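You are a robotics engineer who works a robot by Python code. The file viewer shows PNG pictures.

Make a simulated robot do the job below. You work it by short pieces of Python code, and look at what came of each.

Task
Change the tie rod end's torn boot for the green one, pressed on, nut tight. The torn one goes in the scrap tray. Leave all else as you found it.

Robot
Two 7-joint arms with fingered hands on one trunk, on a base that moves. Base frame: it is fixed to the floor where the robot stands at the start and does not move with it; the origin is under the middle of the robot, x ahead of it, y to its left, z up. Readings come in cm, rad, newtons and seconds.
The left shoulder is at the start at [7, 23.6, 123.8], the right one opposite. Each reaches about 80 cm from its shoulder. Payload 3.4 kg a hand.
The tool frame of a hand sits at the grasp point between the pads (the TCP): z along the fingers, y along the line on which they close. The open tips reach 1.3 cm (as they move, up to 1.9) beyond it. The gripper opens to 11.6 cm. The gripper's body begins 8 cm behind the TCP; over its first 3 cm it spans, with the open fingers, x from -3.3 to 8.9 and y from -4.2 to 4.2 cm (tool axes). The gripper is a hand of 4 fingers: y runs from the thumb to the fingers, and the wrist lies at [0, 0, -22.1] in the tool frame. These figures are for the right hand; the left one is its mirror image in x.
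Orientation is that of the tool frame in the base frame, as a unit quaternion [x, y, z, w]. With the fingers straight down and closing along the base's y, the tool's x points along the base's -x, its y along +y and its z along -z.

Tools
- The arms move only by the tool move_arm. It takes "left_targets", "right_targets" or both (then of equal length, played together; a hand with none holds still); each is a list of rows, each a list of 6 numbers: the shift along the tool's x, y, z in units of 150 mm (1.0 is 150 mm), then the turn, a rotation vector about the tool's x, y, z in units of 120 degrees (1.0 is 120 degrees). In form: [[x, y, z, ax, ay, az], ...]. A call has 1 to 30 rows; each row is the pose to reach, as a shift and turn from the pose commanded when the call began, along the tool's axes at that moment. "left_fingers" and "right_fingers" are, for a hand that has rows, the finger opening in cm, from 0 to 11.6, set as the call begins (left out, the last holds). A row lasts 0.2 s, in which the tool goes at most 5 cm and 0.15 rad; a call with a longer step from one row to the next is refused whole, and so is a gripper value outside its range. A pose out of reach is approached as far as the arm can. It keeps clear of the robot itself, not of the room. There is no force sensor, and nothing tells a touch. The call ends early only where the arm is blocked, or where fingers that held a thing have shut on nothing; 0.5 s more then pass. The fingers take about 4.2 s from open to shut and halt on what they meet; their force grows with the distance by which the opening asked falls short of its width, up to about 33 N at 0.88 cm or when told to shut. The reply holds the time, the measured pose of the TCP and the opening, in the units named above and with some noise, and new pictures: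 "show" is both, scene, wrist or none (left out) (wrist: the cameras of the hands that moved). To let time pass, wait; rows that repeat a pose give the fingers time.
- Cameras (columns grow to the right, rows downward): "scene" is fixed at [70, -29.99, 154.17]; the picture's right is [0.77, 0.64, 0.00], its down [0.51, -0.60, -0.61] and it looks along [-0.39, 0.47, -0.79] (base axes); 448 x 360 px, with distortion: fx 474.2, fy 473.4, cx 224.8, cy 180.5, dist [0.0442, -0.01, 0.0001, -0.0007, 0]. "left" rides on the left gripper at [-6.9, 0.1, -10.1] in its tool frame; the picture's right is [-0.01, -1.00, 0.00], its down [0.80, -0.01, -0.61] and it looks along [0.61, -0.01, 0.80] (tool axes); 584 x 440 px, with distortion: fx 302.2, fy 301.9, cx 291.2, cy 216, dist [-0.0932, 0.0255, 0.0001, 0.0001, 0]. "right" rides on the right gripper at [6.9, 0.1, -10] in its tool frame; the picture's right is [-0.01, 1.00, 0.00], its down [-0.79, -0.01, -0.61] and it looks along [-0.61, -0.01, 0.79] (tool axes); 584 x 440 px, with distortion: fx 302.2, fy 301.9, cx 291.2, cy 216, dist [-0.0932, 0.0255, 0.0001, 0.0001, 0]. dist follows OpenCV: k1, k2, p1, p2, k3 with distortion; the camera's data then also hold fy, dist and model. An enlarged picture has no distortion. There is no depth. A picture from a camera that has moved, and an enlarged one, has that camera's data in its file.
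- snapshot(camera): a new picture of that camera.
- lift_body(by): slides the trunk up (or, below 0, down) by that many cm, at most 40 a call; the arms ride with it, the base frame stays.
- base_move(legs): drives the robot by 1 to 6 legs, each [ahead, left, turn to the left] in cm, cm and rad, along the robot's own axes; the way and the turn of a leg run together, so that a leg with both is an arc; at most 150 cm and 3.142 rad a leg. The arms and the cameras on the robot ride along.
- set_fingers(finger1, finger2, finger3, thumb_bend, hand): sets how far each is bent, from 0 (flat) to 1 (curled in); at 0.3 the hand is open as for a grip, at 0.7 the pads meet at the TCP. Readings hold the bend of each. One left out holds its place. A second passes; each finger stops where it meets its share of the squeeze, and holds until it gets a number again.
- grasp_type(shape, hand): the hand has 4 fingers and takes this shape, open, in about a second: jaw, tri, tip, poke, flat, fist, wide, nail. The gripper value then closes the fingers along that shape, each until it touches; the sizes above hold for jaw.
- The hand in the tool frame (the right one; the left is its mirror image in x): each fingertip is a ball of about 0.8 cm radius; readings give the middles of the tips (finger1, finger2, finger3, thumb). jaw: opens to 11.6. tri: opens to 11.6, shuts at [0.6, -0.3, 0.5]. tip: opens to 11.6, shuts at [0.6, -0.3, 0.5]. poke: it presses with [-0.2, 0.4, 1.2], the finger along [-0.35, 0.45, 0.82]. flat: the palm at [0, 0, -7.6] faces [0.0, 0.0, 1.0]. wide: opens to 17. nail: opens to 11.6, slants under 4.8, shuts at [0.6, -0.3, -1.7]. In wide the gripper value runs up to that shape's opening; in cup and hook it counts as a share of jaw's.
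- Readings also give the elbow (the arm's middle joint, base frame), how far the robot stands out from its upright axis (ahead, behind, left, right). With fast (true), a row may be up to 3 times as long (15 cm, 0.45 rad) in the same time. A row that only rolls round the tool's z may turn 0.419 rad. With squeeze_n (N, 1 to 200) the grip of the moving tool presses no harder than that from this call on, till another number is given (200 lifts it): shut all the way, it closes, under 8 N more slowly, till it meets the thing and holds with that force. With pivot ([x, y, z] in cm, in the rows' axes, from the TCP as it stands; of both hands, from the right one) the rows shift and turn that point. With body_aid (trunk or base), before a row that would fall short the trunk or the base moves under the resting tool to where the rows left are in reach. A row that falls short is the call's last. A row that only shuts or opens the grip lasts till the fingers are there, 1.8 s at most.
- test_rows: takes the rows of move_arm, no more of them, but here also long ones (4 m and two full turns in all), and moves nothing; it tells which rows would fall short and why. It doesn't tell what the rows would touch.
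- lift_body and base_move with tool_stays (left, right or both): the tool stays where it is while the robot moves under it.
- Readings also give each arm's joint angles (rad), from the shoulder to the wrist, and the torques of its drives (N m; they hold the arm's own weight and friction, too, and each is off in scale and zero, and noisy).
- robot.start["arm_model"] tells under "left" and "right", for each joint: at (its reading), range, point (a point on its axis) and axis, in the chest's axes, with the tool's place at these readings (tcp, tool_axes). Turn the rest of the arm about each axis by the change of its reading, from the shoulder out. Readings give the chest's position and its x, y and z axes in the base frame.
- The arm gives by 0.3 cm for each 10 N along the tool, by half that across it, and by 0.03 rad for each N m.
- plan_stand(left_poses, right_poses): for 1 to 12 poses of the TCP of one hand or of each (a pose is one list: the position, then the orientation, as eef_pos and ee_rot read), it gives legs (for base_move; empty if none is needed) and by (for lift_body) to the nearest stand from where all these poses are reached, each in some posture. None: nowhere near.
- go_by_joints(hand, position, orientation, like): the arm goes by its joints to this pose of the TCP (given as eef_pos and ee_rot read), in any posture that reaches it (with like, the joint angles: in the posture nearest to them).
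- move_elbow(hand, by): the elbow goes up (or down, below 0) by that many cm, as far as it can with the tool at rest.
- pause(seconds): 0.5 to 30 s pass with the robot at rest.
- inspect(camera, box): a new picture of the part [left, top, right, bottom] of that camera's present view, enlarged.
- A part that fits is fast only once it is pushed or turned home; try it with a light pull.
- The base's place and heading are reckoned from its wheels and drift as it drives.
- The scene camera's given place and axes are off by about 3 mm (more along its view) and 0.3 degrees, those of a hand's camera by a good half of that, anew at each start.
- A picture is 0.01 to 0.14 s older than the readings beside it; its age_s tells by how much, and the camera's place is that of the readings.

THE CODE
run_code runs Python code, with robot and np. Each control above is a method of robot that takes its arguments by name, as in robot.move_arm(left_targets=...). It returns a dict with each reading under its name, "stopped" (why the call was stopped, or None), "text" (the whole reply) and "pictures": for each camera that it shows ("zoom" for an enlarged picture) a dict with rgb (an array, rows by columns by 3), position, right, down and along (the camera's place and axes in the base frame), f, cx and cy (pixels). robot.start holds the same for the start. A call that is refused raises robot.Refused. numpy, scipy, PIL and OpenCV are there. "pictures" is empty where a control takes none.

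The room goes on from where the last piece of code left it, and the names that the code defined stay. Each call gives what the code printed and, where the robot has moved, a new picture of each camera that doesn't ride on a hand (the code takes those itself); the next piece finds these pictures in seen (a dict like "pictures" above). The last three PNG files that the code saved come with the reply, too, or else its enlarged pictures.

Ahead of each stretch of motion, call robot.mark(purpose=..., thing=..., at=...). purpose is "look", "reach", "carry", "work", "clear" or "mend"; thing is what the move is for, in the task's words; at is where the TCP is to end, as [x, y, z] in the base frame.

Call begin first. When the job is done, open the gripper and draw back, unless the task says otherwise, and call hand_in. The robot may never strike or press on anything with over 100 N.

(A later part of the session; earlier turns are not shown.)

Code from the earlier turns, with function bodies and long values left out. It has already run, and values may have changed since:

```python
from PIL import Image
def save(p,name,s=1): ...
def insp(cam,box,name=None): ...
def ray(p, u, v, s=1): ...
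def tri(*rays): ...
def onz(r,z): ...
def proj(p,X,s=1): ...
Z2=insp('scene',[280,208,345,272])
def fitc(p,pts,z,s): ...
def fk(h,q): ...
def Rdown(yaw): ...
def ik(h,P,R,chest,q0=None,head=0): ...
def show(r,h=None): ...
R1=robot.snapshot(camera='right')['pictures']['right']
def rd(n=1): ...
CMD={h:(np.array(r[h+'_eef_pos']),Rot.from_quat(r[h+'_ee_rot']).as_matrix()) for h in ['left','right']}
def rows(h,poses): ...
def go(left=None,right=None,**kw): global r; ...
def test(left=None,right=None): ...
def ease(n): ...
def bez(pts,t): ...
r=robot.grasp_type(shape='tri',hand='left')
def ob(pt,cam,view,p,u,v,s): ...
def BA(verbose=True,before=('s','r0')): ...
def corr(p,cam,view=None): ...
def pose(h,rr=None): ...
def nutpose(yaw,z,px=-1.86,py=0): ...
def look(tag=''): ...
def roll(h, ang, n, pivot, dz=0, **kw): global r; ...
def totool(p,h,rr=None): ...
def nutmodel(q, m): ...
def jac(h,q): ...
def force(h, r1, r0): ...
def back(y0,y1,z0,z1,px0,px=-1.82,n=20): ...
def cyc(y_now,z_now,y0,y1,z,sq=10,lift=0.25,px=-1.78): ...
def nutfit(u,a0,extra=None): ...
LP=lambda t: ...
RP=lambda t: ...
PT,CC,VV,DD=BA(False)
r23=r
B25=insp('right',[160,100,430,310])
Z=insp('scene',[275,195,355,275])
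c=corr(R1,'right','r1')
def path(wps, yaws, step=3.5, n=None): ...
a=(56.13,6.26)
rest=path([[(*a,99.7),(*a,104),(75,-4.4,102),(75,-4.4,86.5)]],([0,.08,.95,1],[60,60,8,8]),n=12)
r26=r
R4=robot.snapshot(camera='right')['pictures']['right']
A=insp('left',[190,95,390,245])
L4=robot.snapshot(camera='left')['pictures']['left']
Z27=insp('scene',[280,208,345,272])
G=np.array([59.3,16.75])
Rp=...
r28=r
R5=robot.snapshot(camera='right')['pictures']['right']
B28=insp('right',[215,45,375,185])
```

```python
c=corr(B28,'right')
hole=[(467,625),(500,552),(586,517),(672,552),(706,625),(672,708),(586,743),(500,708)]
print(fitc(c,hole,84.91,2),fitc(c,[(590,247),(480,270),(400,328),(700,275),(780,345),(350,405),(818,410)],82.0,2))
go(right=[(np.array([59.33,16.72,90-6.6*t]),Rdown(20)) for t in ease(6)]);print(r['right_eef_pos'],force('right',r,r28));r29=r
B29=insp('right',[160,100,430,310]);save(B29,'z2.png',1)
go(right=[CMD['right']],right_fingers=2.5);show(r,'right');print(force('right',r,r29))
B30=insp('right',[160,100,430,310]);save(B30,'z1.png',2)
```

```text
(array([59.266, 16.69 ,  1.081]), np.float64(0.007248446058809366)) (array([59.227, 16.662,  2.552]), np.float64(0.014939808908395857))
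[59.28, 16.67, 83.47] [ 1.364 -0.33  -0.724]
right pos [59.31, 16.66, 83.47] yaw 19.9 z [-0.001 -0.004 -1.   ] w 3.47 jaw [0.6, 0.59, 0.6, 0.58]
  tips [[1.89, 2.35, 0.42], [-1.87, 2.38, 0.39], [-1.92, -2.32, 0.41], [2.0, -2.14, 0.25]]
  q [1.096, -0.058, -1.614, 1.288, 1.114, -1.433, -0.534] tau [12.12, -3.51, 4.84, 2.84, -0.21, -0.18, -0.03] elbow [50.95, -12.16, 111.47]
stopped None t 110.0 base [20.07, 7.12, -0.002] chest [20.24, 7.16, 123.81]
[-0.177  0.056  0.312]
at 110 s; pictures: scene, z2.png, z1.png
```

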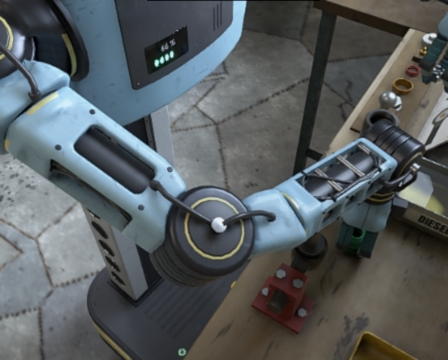

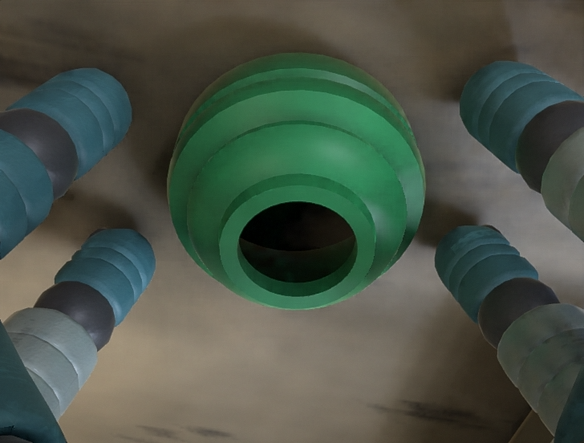

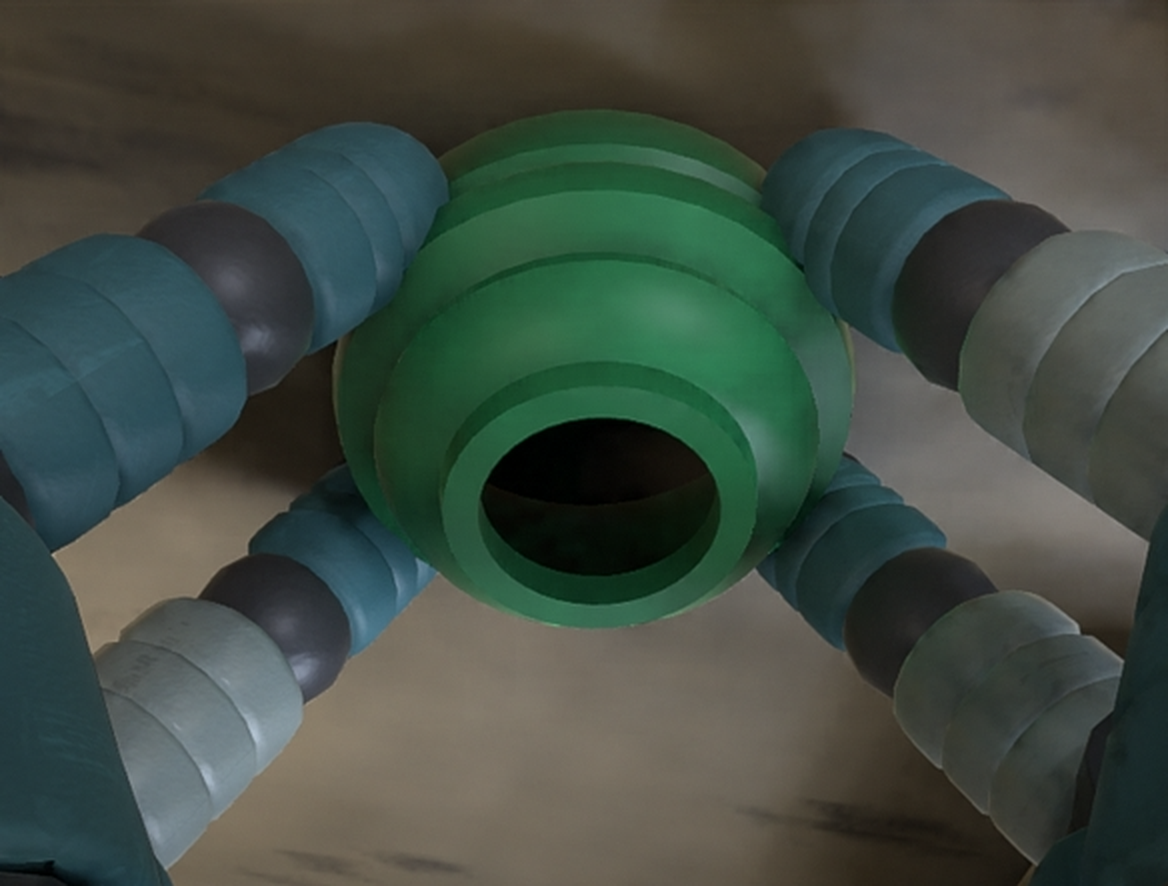

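```python
g=(59.33,16.72);a=(56.12,6.28)
Rp=path([[(*g,83.4),(*g,95.5)],[(*g,95.5),(*g,103),(57,9,102.5),(*a,102),(*a,100.2)]],([0,1],[20,20]),n=13)
for p,_ in Rp:print(p,np.linalg.norm(p[:2]-a))
print(test(right=Rp))
robot.mark(purpose='carry',thing='green boot onto the stud',at=[56.1,6.28,93.3])
go(right=Rp);show(r,'right');r31=r
B31=insp('right',[160,100,430,310]);save(B31,'z1.png',2)
B32=insp('right',[170,0,360,140]);save(B32,'z2.png',2)
Z31=insp('scene',[280,190,355,272]); save(Z31,'z3.png',2.5)
```

```text
[59.33  16.72  84.691] 10.922348648527933
[59.33  16.72  86.395] 10.922348648527933
[59.33  16.72  88.438] 10.922348648527933
[59.33  16.72  90.744] 10.922348648527933
[59.33  16.72  93.238] 10.922348648527933
[59.327 16.711 95.844] 10.912856535712017
[59.161 16.161 98.408] 10.338736800047878
[ 58.692  14.614 100.419] 8.721874026175186
[ 58.046  12.495 101.534] 6.506558418799321
[ 57.381  10.33  101.935] 4.241501171111022
[ 56.78    8.384 101.837] 2.205516433609218
[ 56.305   6.861 101.274] 0.6100181072526227
[ 56.12   6.28 100.2 ] 0.0
every row is in reach
right fingertips at the last pose, as now bent (base frame): [[53.4, 7.8, 99.9], [57.0, 9.2, 99.9], [58.6, 4.7, 99.9], [54.8, 3.6, 100.1]]
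right pos [56.08, 6.33, 100.36] yaw 19.9 z [-0.002 -0.002 -1.   ] w 3.44 jaw [0.6, 0.59, 0.6, 0.59]
  tips [[1.89, 2.35, 0.42], [-1.87, 2.38, 0.39], [-1.92, -2.32, 0.41], [1.89, -2.12, 0.25]]
  q [1.349, 0.367, -1.41, 1.969, 1.408, -1.724, -0.351] tau [11.47, -0.71, 5.55, 1.69, -0.14, -0.19, -0.09] elbow [53.13, -24.03, 118.42]
stopped None t 113.3 base [20.07, 7.12, -0.002] chest [20.36, 7.14, 123.87]
at 113 s; pictures: scene, z1.png, z2.png, z3.png
```

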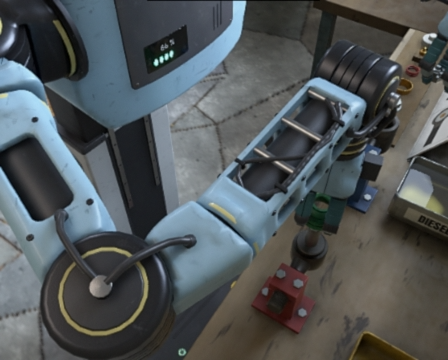

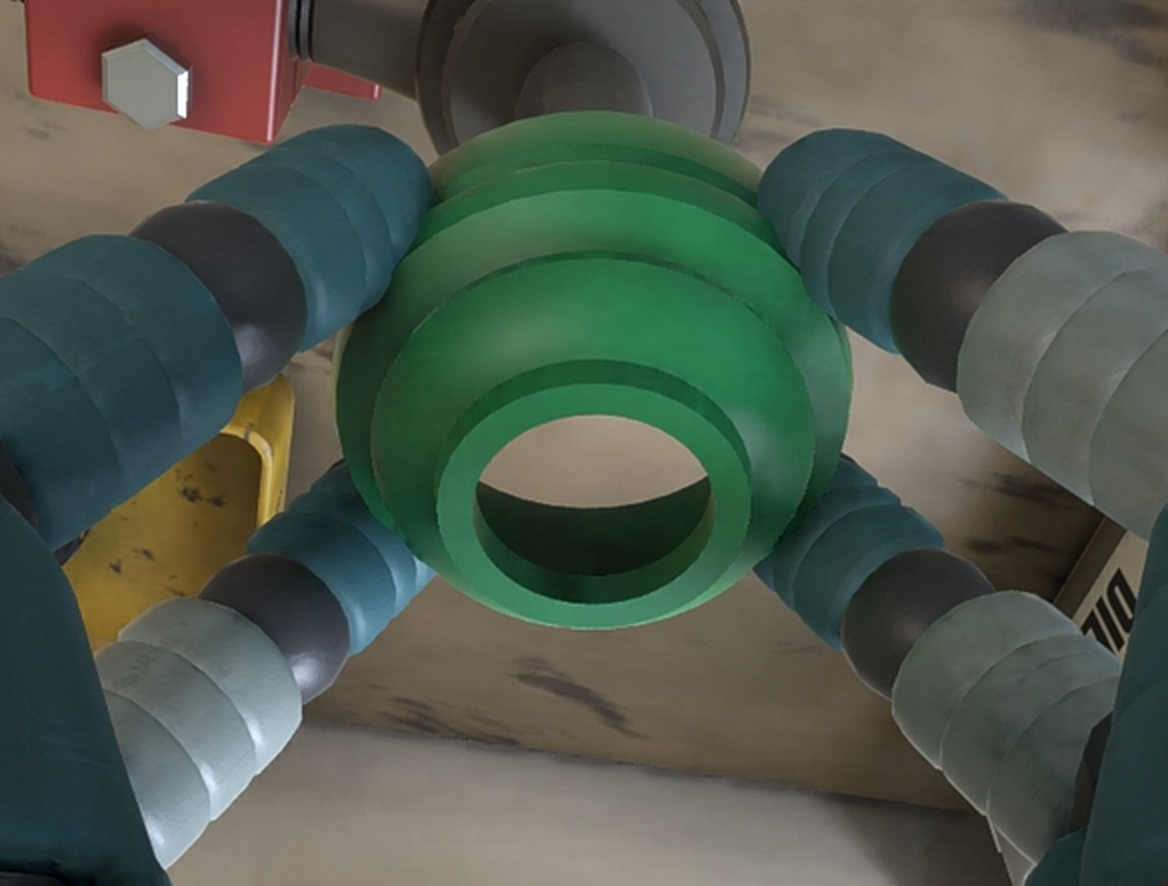

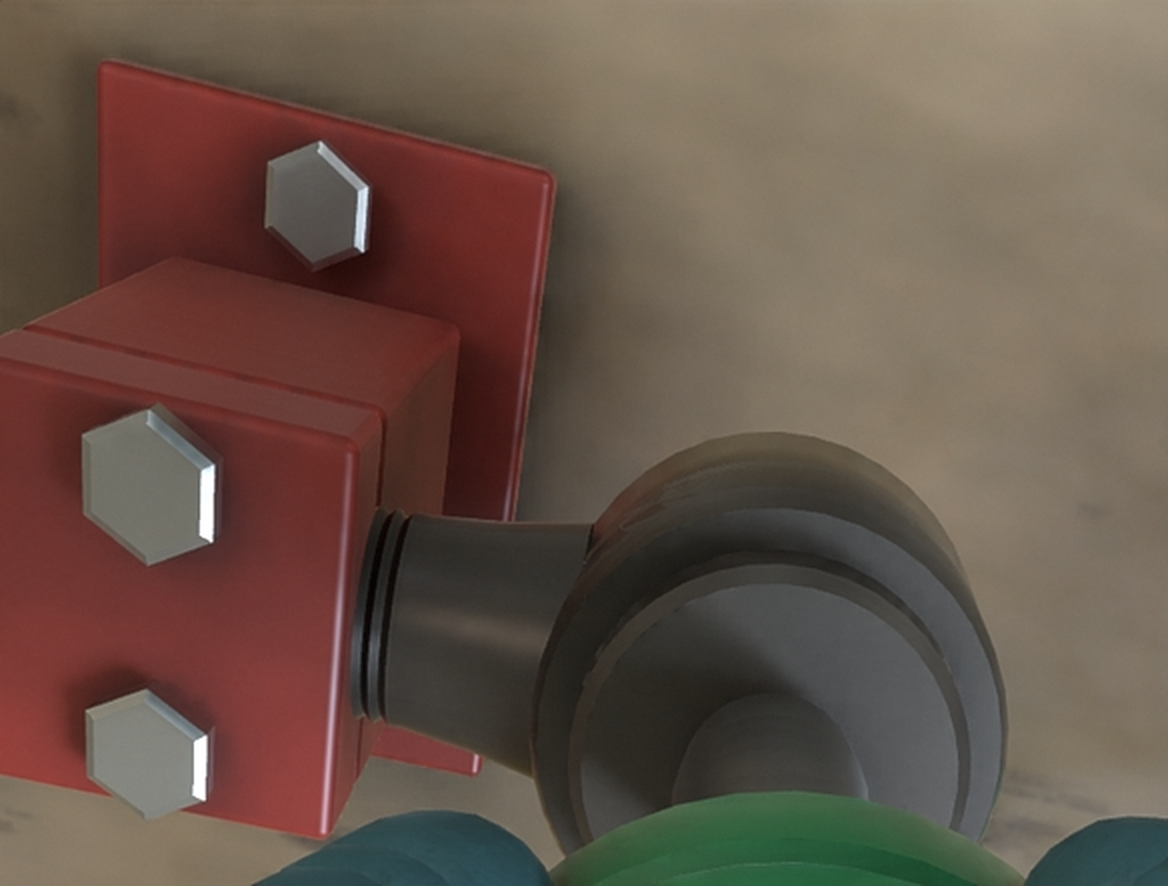

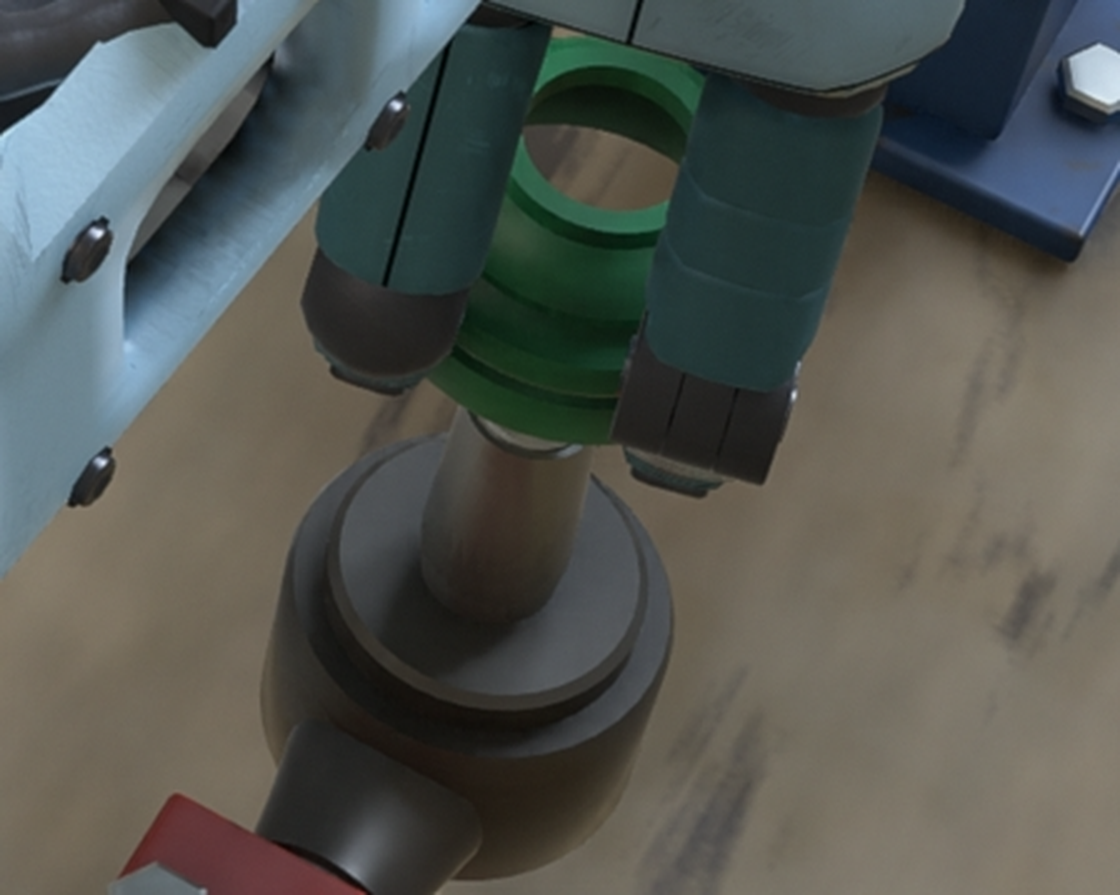

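```python
c=corr(B32,'right')
for k,(u,v) in dict(bn=(148,485),bf=(144,752),bb=(316,206)).items():
    print(k,onz(ray(c,u,v,2),PT[k][2])-PT[k])
print('housing',fitc(c,[(535,735),(560,620),(650,535),(770,508),(880,535),(970,620),(1005,735)],91.2,2))
c=corr(B31,'right')
hole=[(473,506),(508,443),(594,414),(680,443),(715,506),(680,577),(594,604),(508,577)]
for z in [101.7,101.85,102]:print(z,fitc(c,hole,z,2))
for z in [98.8,98.95,99.1]:print(z,fitc(c,[(437,162),(500,125),(590,110),(680,123),(760,170),(333,368),(853,365)],z,2))
```

```text
bn [-0.178 -0.014  0.   ]
bf [-0.2   -0.063  0.   ]
bb [-0.148 -0.04   0.   ]
housing (array([55.936,  6.161,  2.625]), np.float64(0.04716294221320716))
101.7 (array([56.203,  6.296,  1.116]), np.float64(0.011943081310779036))
101.85 (array([56.092,  6.253,  1.097]), np.float64(0.01174265135704311))
102 (array([55.981,  6.21 ,  1.078]), np.float64(0.0115422213978984))
98.8 (array([56.368,  6.38 ,  2.902]), np.float64(0.05224550028217401))
98.95 (array([56.282,  6.346,  2.865]), np.float64(0.051583499854383597))
99.1 (array([56.197,  6.313,  2.829]), np.float64(0.05092149936210166))
at 113 s; pictures: none, as the robot has not moved
```

```python
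a=(56.03,6.28)
go(right=[(np.array([*a,100.2-5.3*t]),Rdown(20)) for t in ease(6)]);show(r,'right');print(force('right',r,r31));r33=r
B33=insp('right',[160,100,430,310]);save(B33,'z1.png',2)
Z33=insp('scene',[280,190,355,272]); save(Z33,'z3.png',2)
```

```text
right pos [55.95, 6.44, 95.08] yaw 19.9 z [-0.001 -0.004 -1.   ] w 3.44 jaw [0.6, 0.59, 0.6, 0.59]
  tips [[1.89, 2.35, 0.42], [-1.87, 2.38, 0.39], [-1.92, -2.32, 0.41], [1.89, -2.12, 0.25]]
  q [1.267, 0.372, -1.497, 1.943, 1.292, -1.639, -0.374] tau [11.95, -0.49, 5.4, 2.29, -0.14, -0.22, -0.05] elbow [52.21, -24.03, 116.04]
stopped None t 115.1 base [20.07, 7.12, -0.002] chest [20.36, 7.13, 123.87]
[-0.274 -0.204  0.579]
at 115 s; pictures: scene, z1.png, z3.png
```

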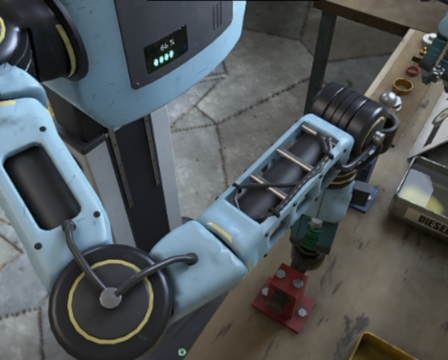

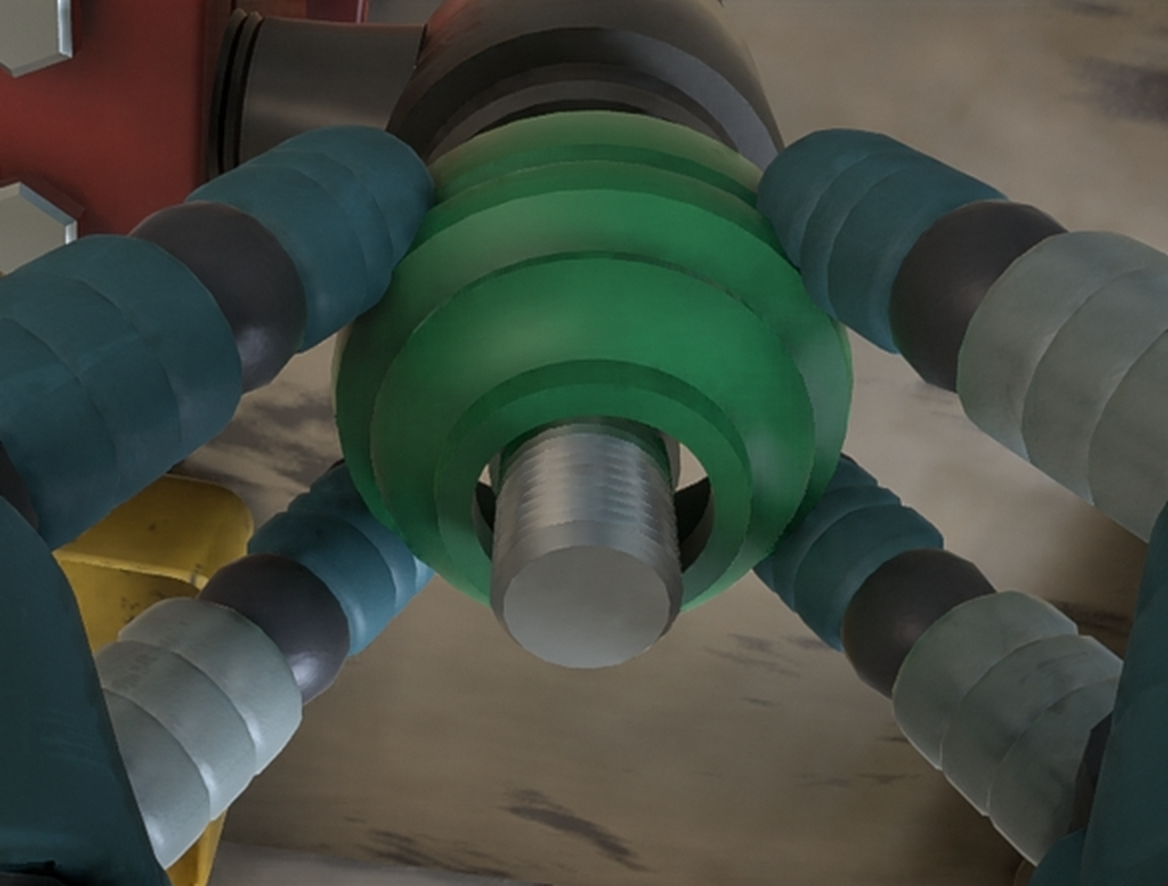

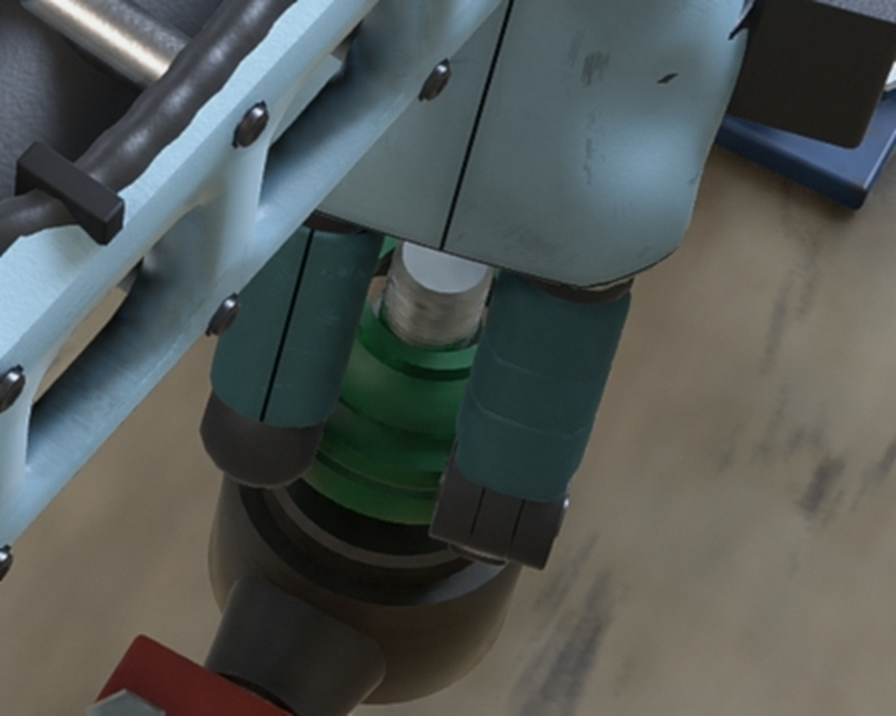

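```python
c=corr(B33,'right');zt=r['right_eef_pos'][2]+1.62
h=fitc(c,hole,zt,2)[0];s=fitc(c,[(503,606),(587,545),(671,606),(587,668)],98.0,2)[0];print(h,s,s[:2]-h[:2])
d=np.clip(s[:2]-h[:2],-.15,.15);a=tuple(np.array(a)+d)
robot.mark(purpose='work',thing='green boot: press it on',at=[float(a[0]),float(a[1]),92.4])
go(right=[(np.array([*a,z]),Rdown(20)) for z in [94.6,94.1,93.6,93.2,92.9,92.6,92.3,92.0,91.8]]);show(r,'right');print(force('right',r,r33))
B34=insp('right',[160,100,430,310]);save(B34,'z1.png',2)
Z34=insp('scene',[280,208,345,272]); save(Z34,'z3.png',2.5)
```

```text
[56.057  6.33   1.087] [56.03   6.238  0.679] [-0.028 -0.091]
right pos [56.01, 6.23, 92.52] yaw 20.0 z [ 0.004  0.001 -1.   ] w 3.44 jaw [0.6, 0.59, 0.6, 0.59]
  tips [[1.93, 2.35, 0.32], [-1.87, 2.38, 0.39], [-1.92, -2.32, 0.41], [1.89, -2.12, 0.25]]
  q [1.225, 0.377, -1.538, 1.922, 1.23, -1.59, -0.387] tau [5.98, -0.03, -0.19, 1.84, 0.97, -0.35, -0.06] elbow [51.95, -24.31, 115.07]
stopped None t 117.6 base [20.07, 7.12, -0.002] chest [20.15, 7.1, 123.93]
[ -4.723  -0.444 -15.374]
at 118 s; pictures: scene, z1.png, z3.png
```

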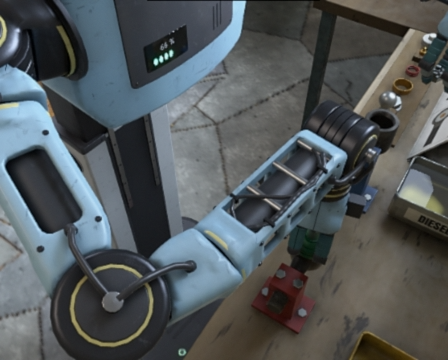

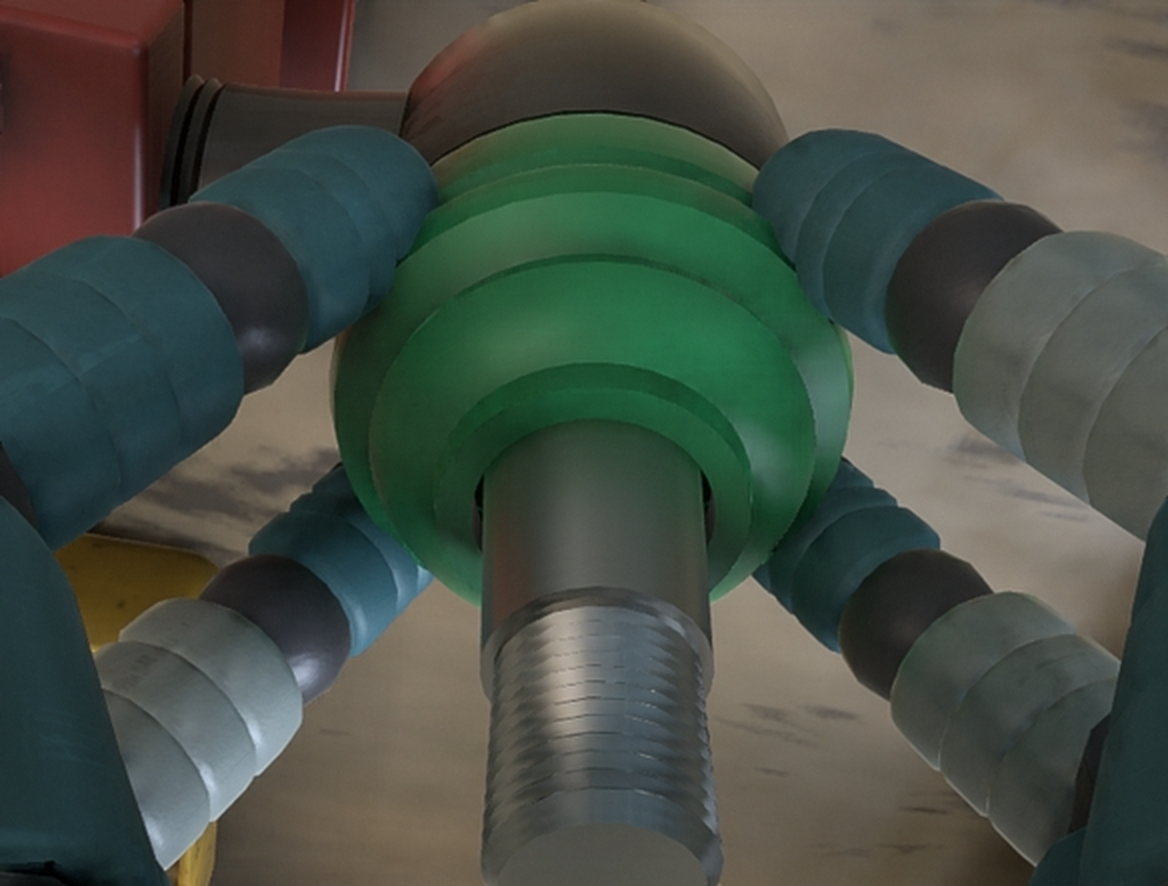

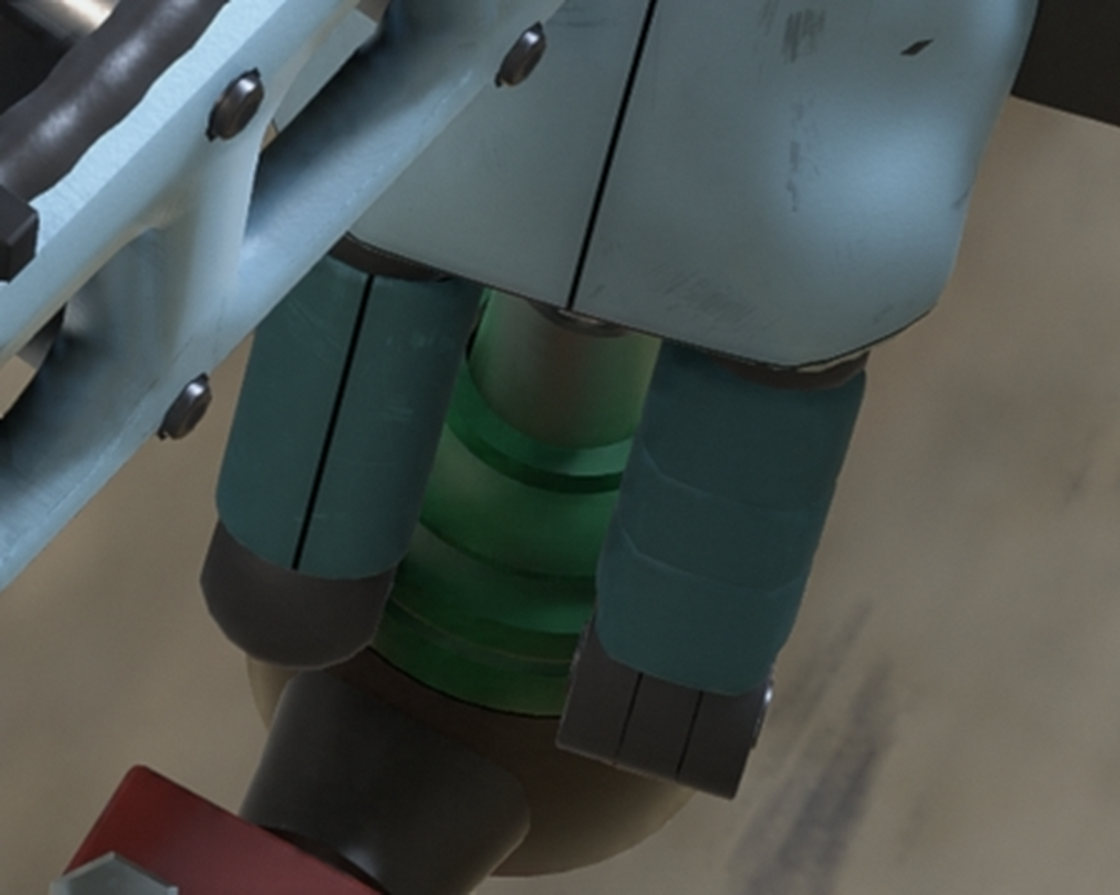

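```python
go(right=[(np.array([*a,z]),Rdown(20)) for z in [91.55,91.35]]);print(r['right_eef_pos'],force('right',r,r33))
B35=insp('right',[160,100,430,310]);Z35=insp('scene',[280,208,345,272])
robot.mark(purpose='work',thing='green boot: check with a light pull',at=[float(a[0]),float(a[1]),92.6])
go(right=[(np.array([*a,z]),Rdown(20)) for z in [91.8,92.2,92.45,92.58]]);print(r['right_eef_pos'],force('right',r,r33))
B36=insp('right',[160,100,430,310]);Z36=insp('scene',[280,208,345,272])
Image.fromarray(np.hstack([B35['rgb'],B36['rgb']])).resize((1752,664),Image.LANCZOS).save('z1.png')
Image.fromarray(np.hstack([Z2['rgb'],Z35['rgb'],Z36['rgb']])).resize((2016,537),Image.LANCZOS).save('z2.png')
```

```text
[56.02, 6.24, 92.48] [ -5.042  -0.184 -24.345]
[56.11, 6.25, 92.57] [-4.006 -2.411  6.266]
at 120 s; pictures: scene, z1.png
```

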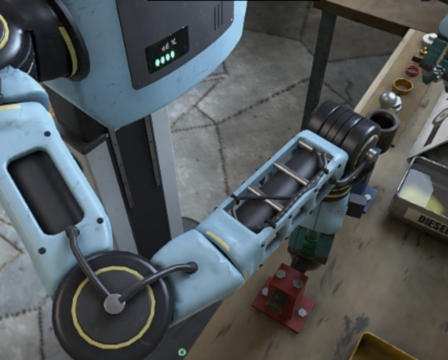

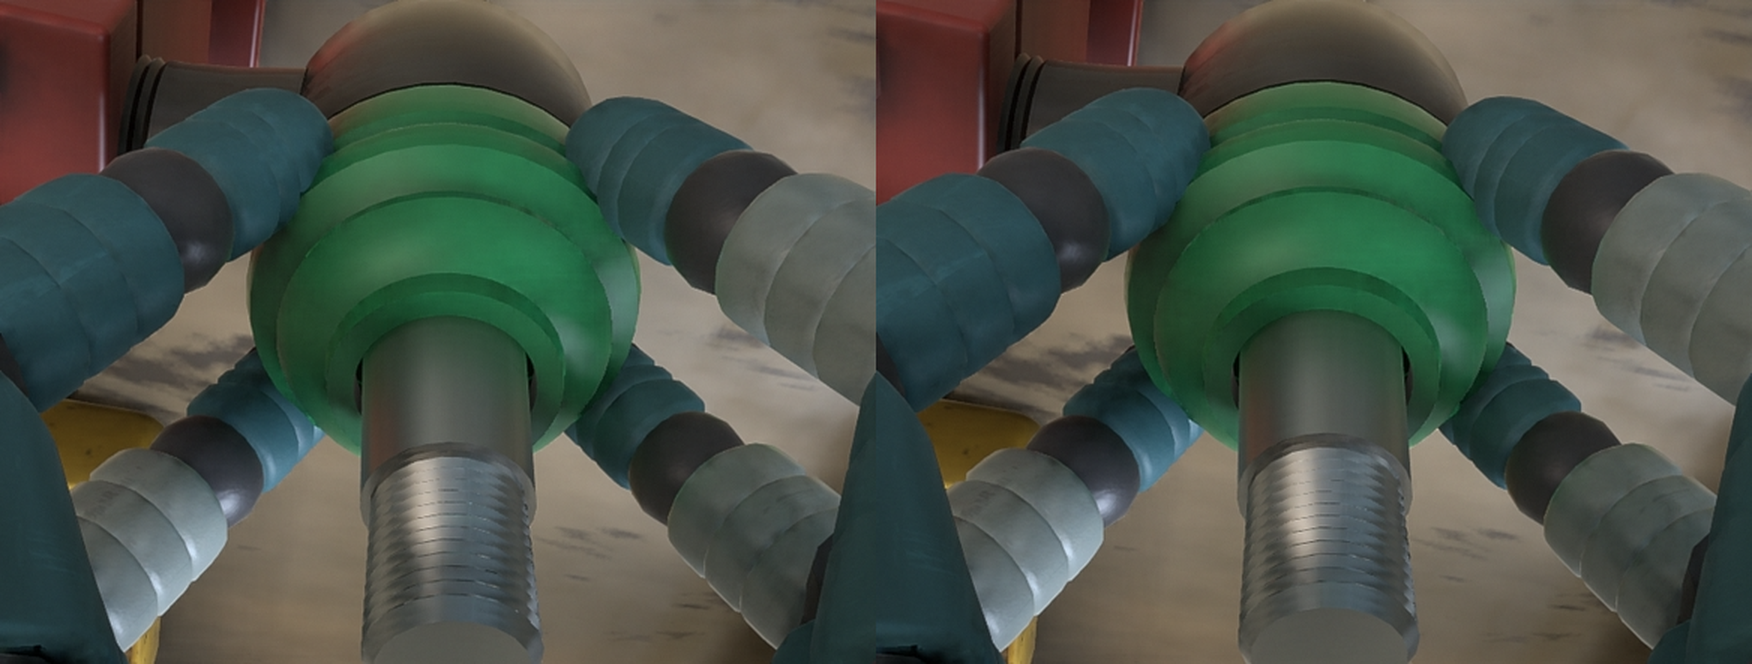

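```python
Image.fromarray(np.hstack([Z['rgb'][120:330,120:280] for Z in (Z2,Z34,Z35,Z36)])).resize((1600,525),Image.LANCZOS).save('z2.png')
for Z in (Z2,Z34,Z35,Z36):
    col=Z['rgb'][270:300,200:215].astype(float).mean((1,2));print(270+col.argmin(),np.round(col[10:22]))
print(force('right',r,r31))
```

```text
285 [22. 21. 21. 21. 16. 12. 20. 30. 32. 31. 31. 31.]
286 [30. 30. 32. 34. 29. 16. 14. 21. 24. 23. 23. 23.]
286 [30. 30. 32. 34. 29. 16. 14. 21. 24. 23. 23. 24.]
286 [30. 31. 32. 35. 29. 15. 13. 21. 24. 24. 24. 24.]
[-4.289 -2.616  6.926]
at 120 s; pictures: z2.png
```

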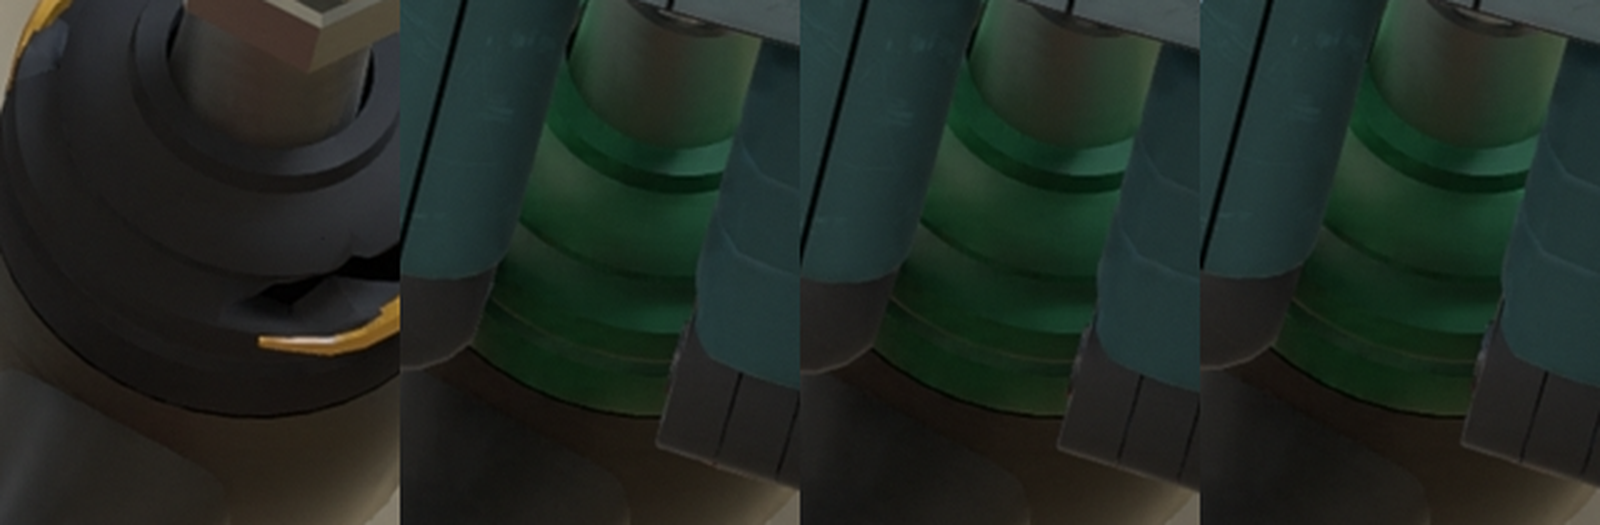

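```python
robot.mark(purpose='clear',thing='green boot',at=[54,-18,106.5])
go(right=[(np.array([*a,92.42]),Rdown(20))],right_fingers=6.2);print(r['right_width'],r['right_fingertips'])
Rp=path([[(*a,92.42),(*a,98)],[(*a,98),(*a,105),(55,-4,106.5),(54,-18,106.5)]],([0,.2,1],[20,20,85]),n=14)
Rp+= [Rp[-1]]*6
pe,Re=nutpose(172,99.2,-1.78);pl=CMD['left'][0].copy()
Lp=[CMD['left']]*5+path([[pl,(58,15,105),(pe[0],pe[1],104),pe]],([0,1],[172,172]),n=15)
print([round(float(np.linalg.norm(x[0]-y[0])),1) for x,y in zip(Lp,Rp)])
print(test(Lp,Rp))
assert r['right_width']>4.6
robot.mark(purpose='carry',thing='nut back onto the stud',at=list(map(float,nutpose(172,97.5,-1.78)[0])))
go(Lp,Rp);show(r);print(CMD['left'][0]);r37=r
def look():
    a=insp('left',[190,95,390,245]);b=insp('right',[255,290,335,350]);z=insp('scene',[285,185,350,245])
    save(a,'z1.png',2);save(b,'z2.png',1.5);save(z,'z3.png',2)
    return a,b,z
V37=look()
```

```text
5.57 [[1.95, 3.44, 0.38], [-1.9, 3.63, 0.35], [-1.88, -3.57, 0.42], [2.06, -3.57, 0.38]]
[33.4, 32.9, 32.4, 32.6, 34.1, 35.3, 36.4, 37.3, 37.8, 38.1, 37.9, 37.4, 36.5, 35.2, 32.5, 30.1, 27.9, 26.1, 25.2, 25.2]
every row is in reach
left fingertips at the last pose, as now bent (base frame): [[55.6, 4.5, 99.2], [59.4, 4.4, 99.3], [59.8, 7.1, 99.3], [56.2, 8.1, 99.2]]
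right fingertips at the last pose, as now bent (base frame): [[49.9, -19.6, 106.2], [50.1, -15.8, 106.2], [58.0, -16.5, 106.2], [57.6, -20.3, 106.2]]
left pos [57.8, 6.07, 99.71] yaw 172.1 z [ 0.     0.002 -1.   ] w 2.05 tri [0.63, 0.67, 0.67, 0.62]
  tips [[-1.89, 1.82, 0.51], [1.91, 1.37, 0.29], [1.85, -1.44, 0.24], [-1.77, -1.87, 0.34]]
  q [1.328, 0.305, -1.398, 1.864, -1.77, 1.731, 2.957] tau [10.37, -1.11, 5.15, 2.43, 0.08, -0.06, -0.02] elbow [53.1, 35.96, 117.86]
right pos [53.97, -18.07, 106.51] yaw 85.1 z [ 0.003  0.003 -1.   ] w 6.17 jaw [0.49, 0.49, 0.48, 0.48]
  tips [[1.87, 3.89, 0.38], [-1.87, 3.87, 0.47], [-1.91, -3.98, 0.4], [1.8, -3.87, 0.42]]
  q [1.395, 1.319, -1.189, 2.37, 1.691, -1.745, -2.005] tau [7.33, 1.38, 4.51, 0.64, -0.18, -0.13, -0.05] elbow [36.31, -42.31, 122.95]
stopped None t 126.5 base [20.07, 7.12, -0.002] chest [20.26, 6.77, 123.67]
[57.663  5.972 99.7  ]
at 127 s; pictures: scene, z1.png, z2.png, z3.png
```

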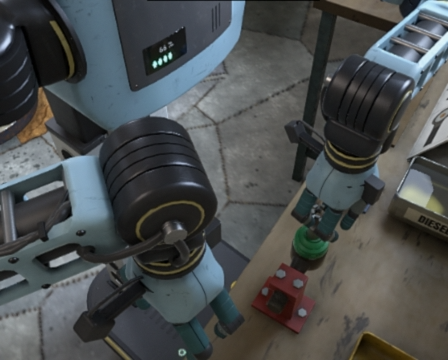

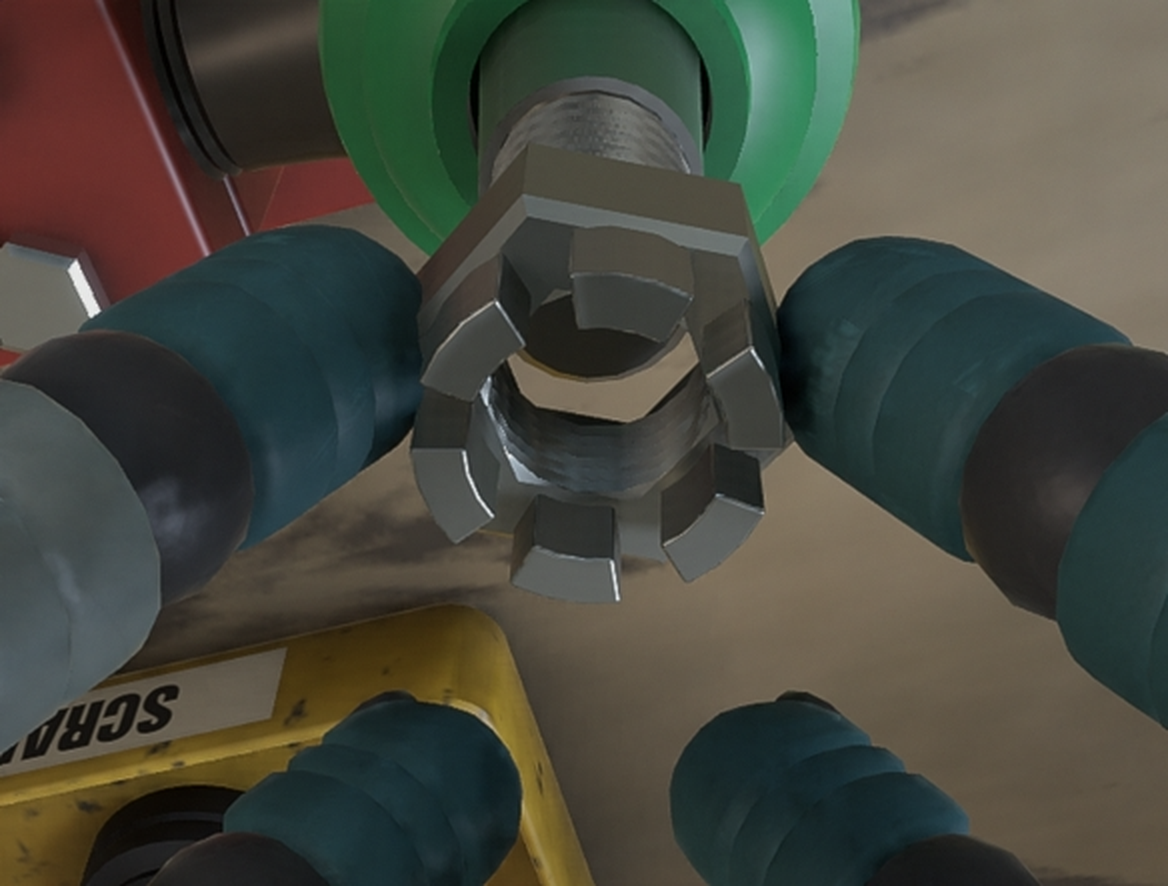

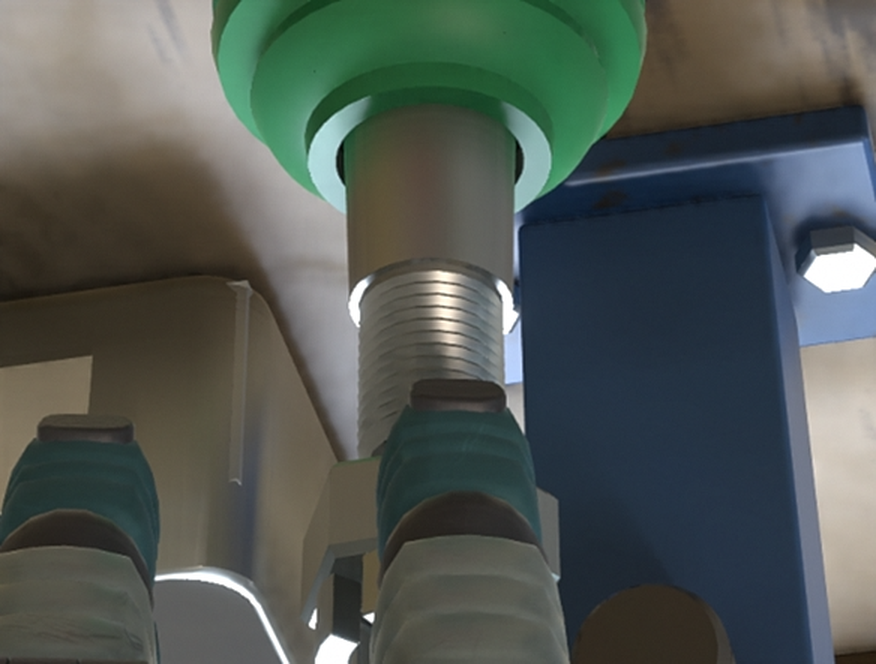

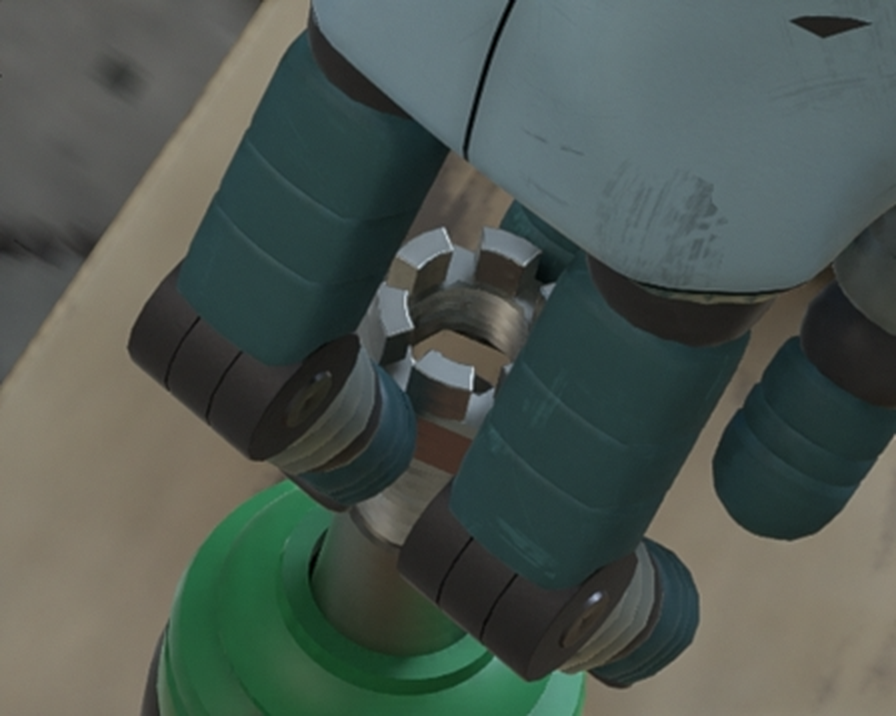

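```python
print(nutfit([(421,382),(496,300),(571,271),(694,295),(753,345),(781,449),(763,510),(687,582),(619,601),(511,584),(456,543),(413,450)],-18))
go([nutpose(172,z,-1.78) for z in [98.9,98.6,98.3,98.0,97.75,97.55,97.42]]);show(r,'left');print(force('left',r,r37));V38=look()
```

```text
(array([ -1.781,  -0.08 ,   0.481, -19.589,   0.788,   0.061]), np.float64(2.8193510434598466))
left pos [57.6, 6.02, 98.03] yaw 172.0 z [-0.002  0.002 -1.   ] w 2.11 tri [0.63, 0.67, 0.67, 0.62]
  tips [[-1.89, 1.81, 0.4], [1.91, 1.3, 0.25], [1.94, -1.33, 0.31], [-1.77, -1.87, 0.34]]
  q [1.302, 0.309, -1.426, 1.861, -1.803, 1.702, 2.951] tau [9.56, -1.08, 4.34, 2.26, 0.24, 0.13, -0.06] elbow [53.19, 36.09, 116.96]
stopped None t 128.6 base [20.07, 7.12, -0.002] chest [20.24, 6.75, 123.67]
[-0.709  0.78  -1.954]
at 129 s; pictures: scene, z1.png, z2.png, z3.png
```

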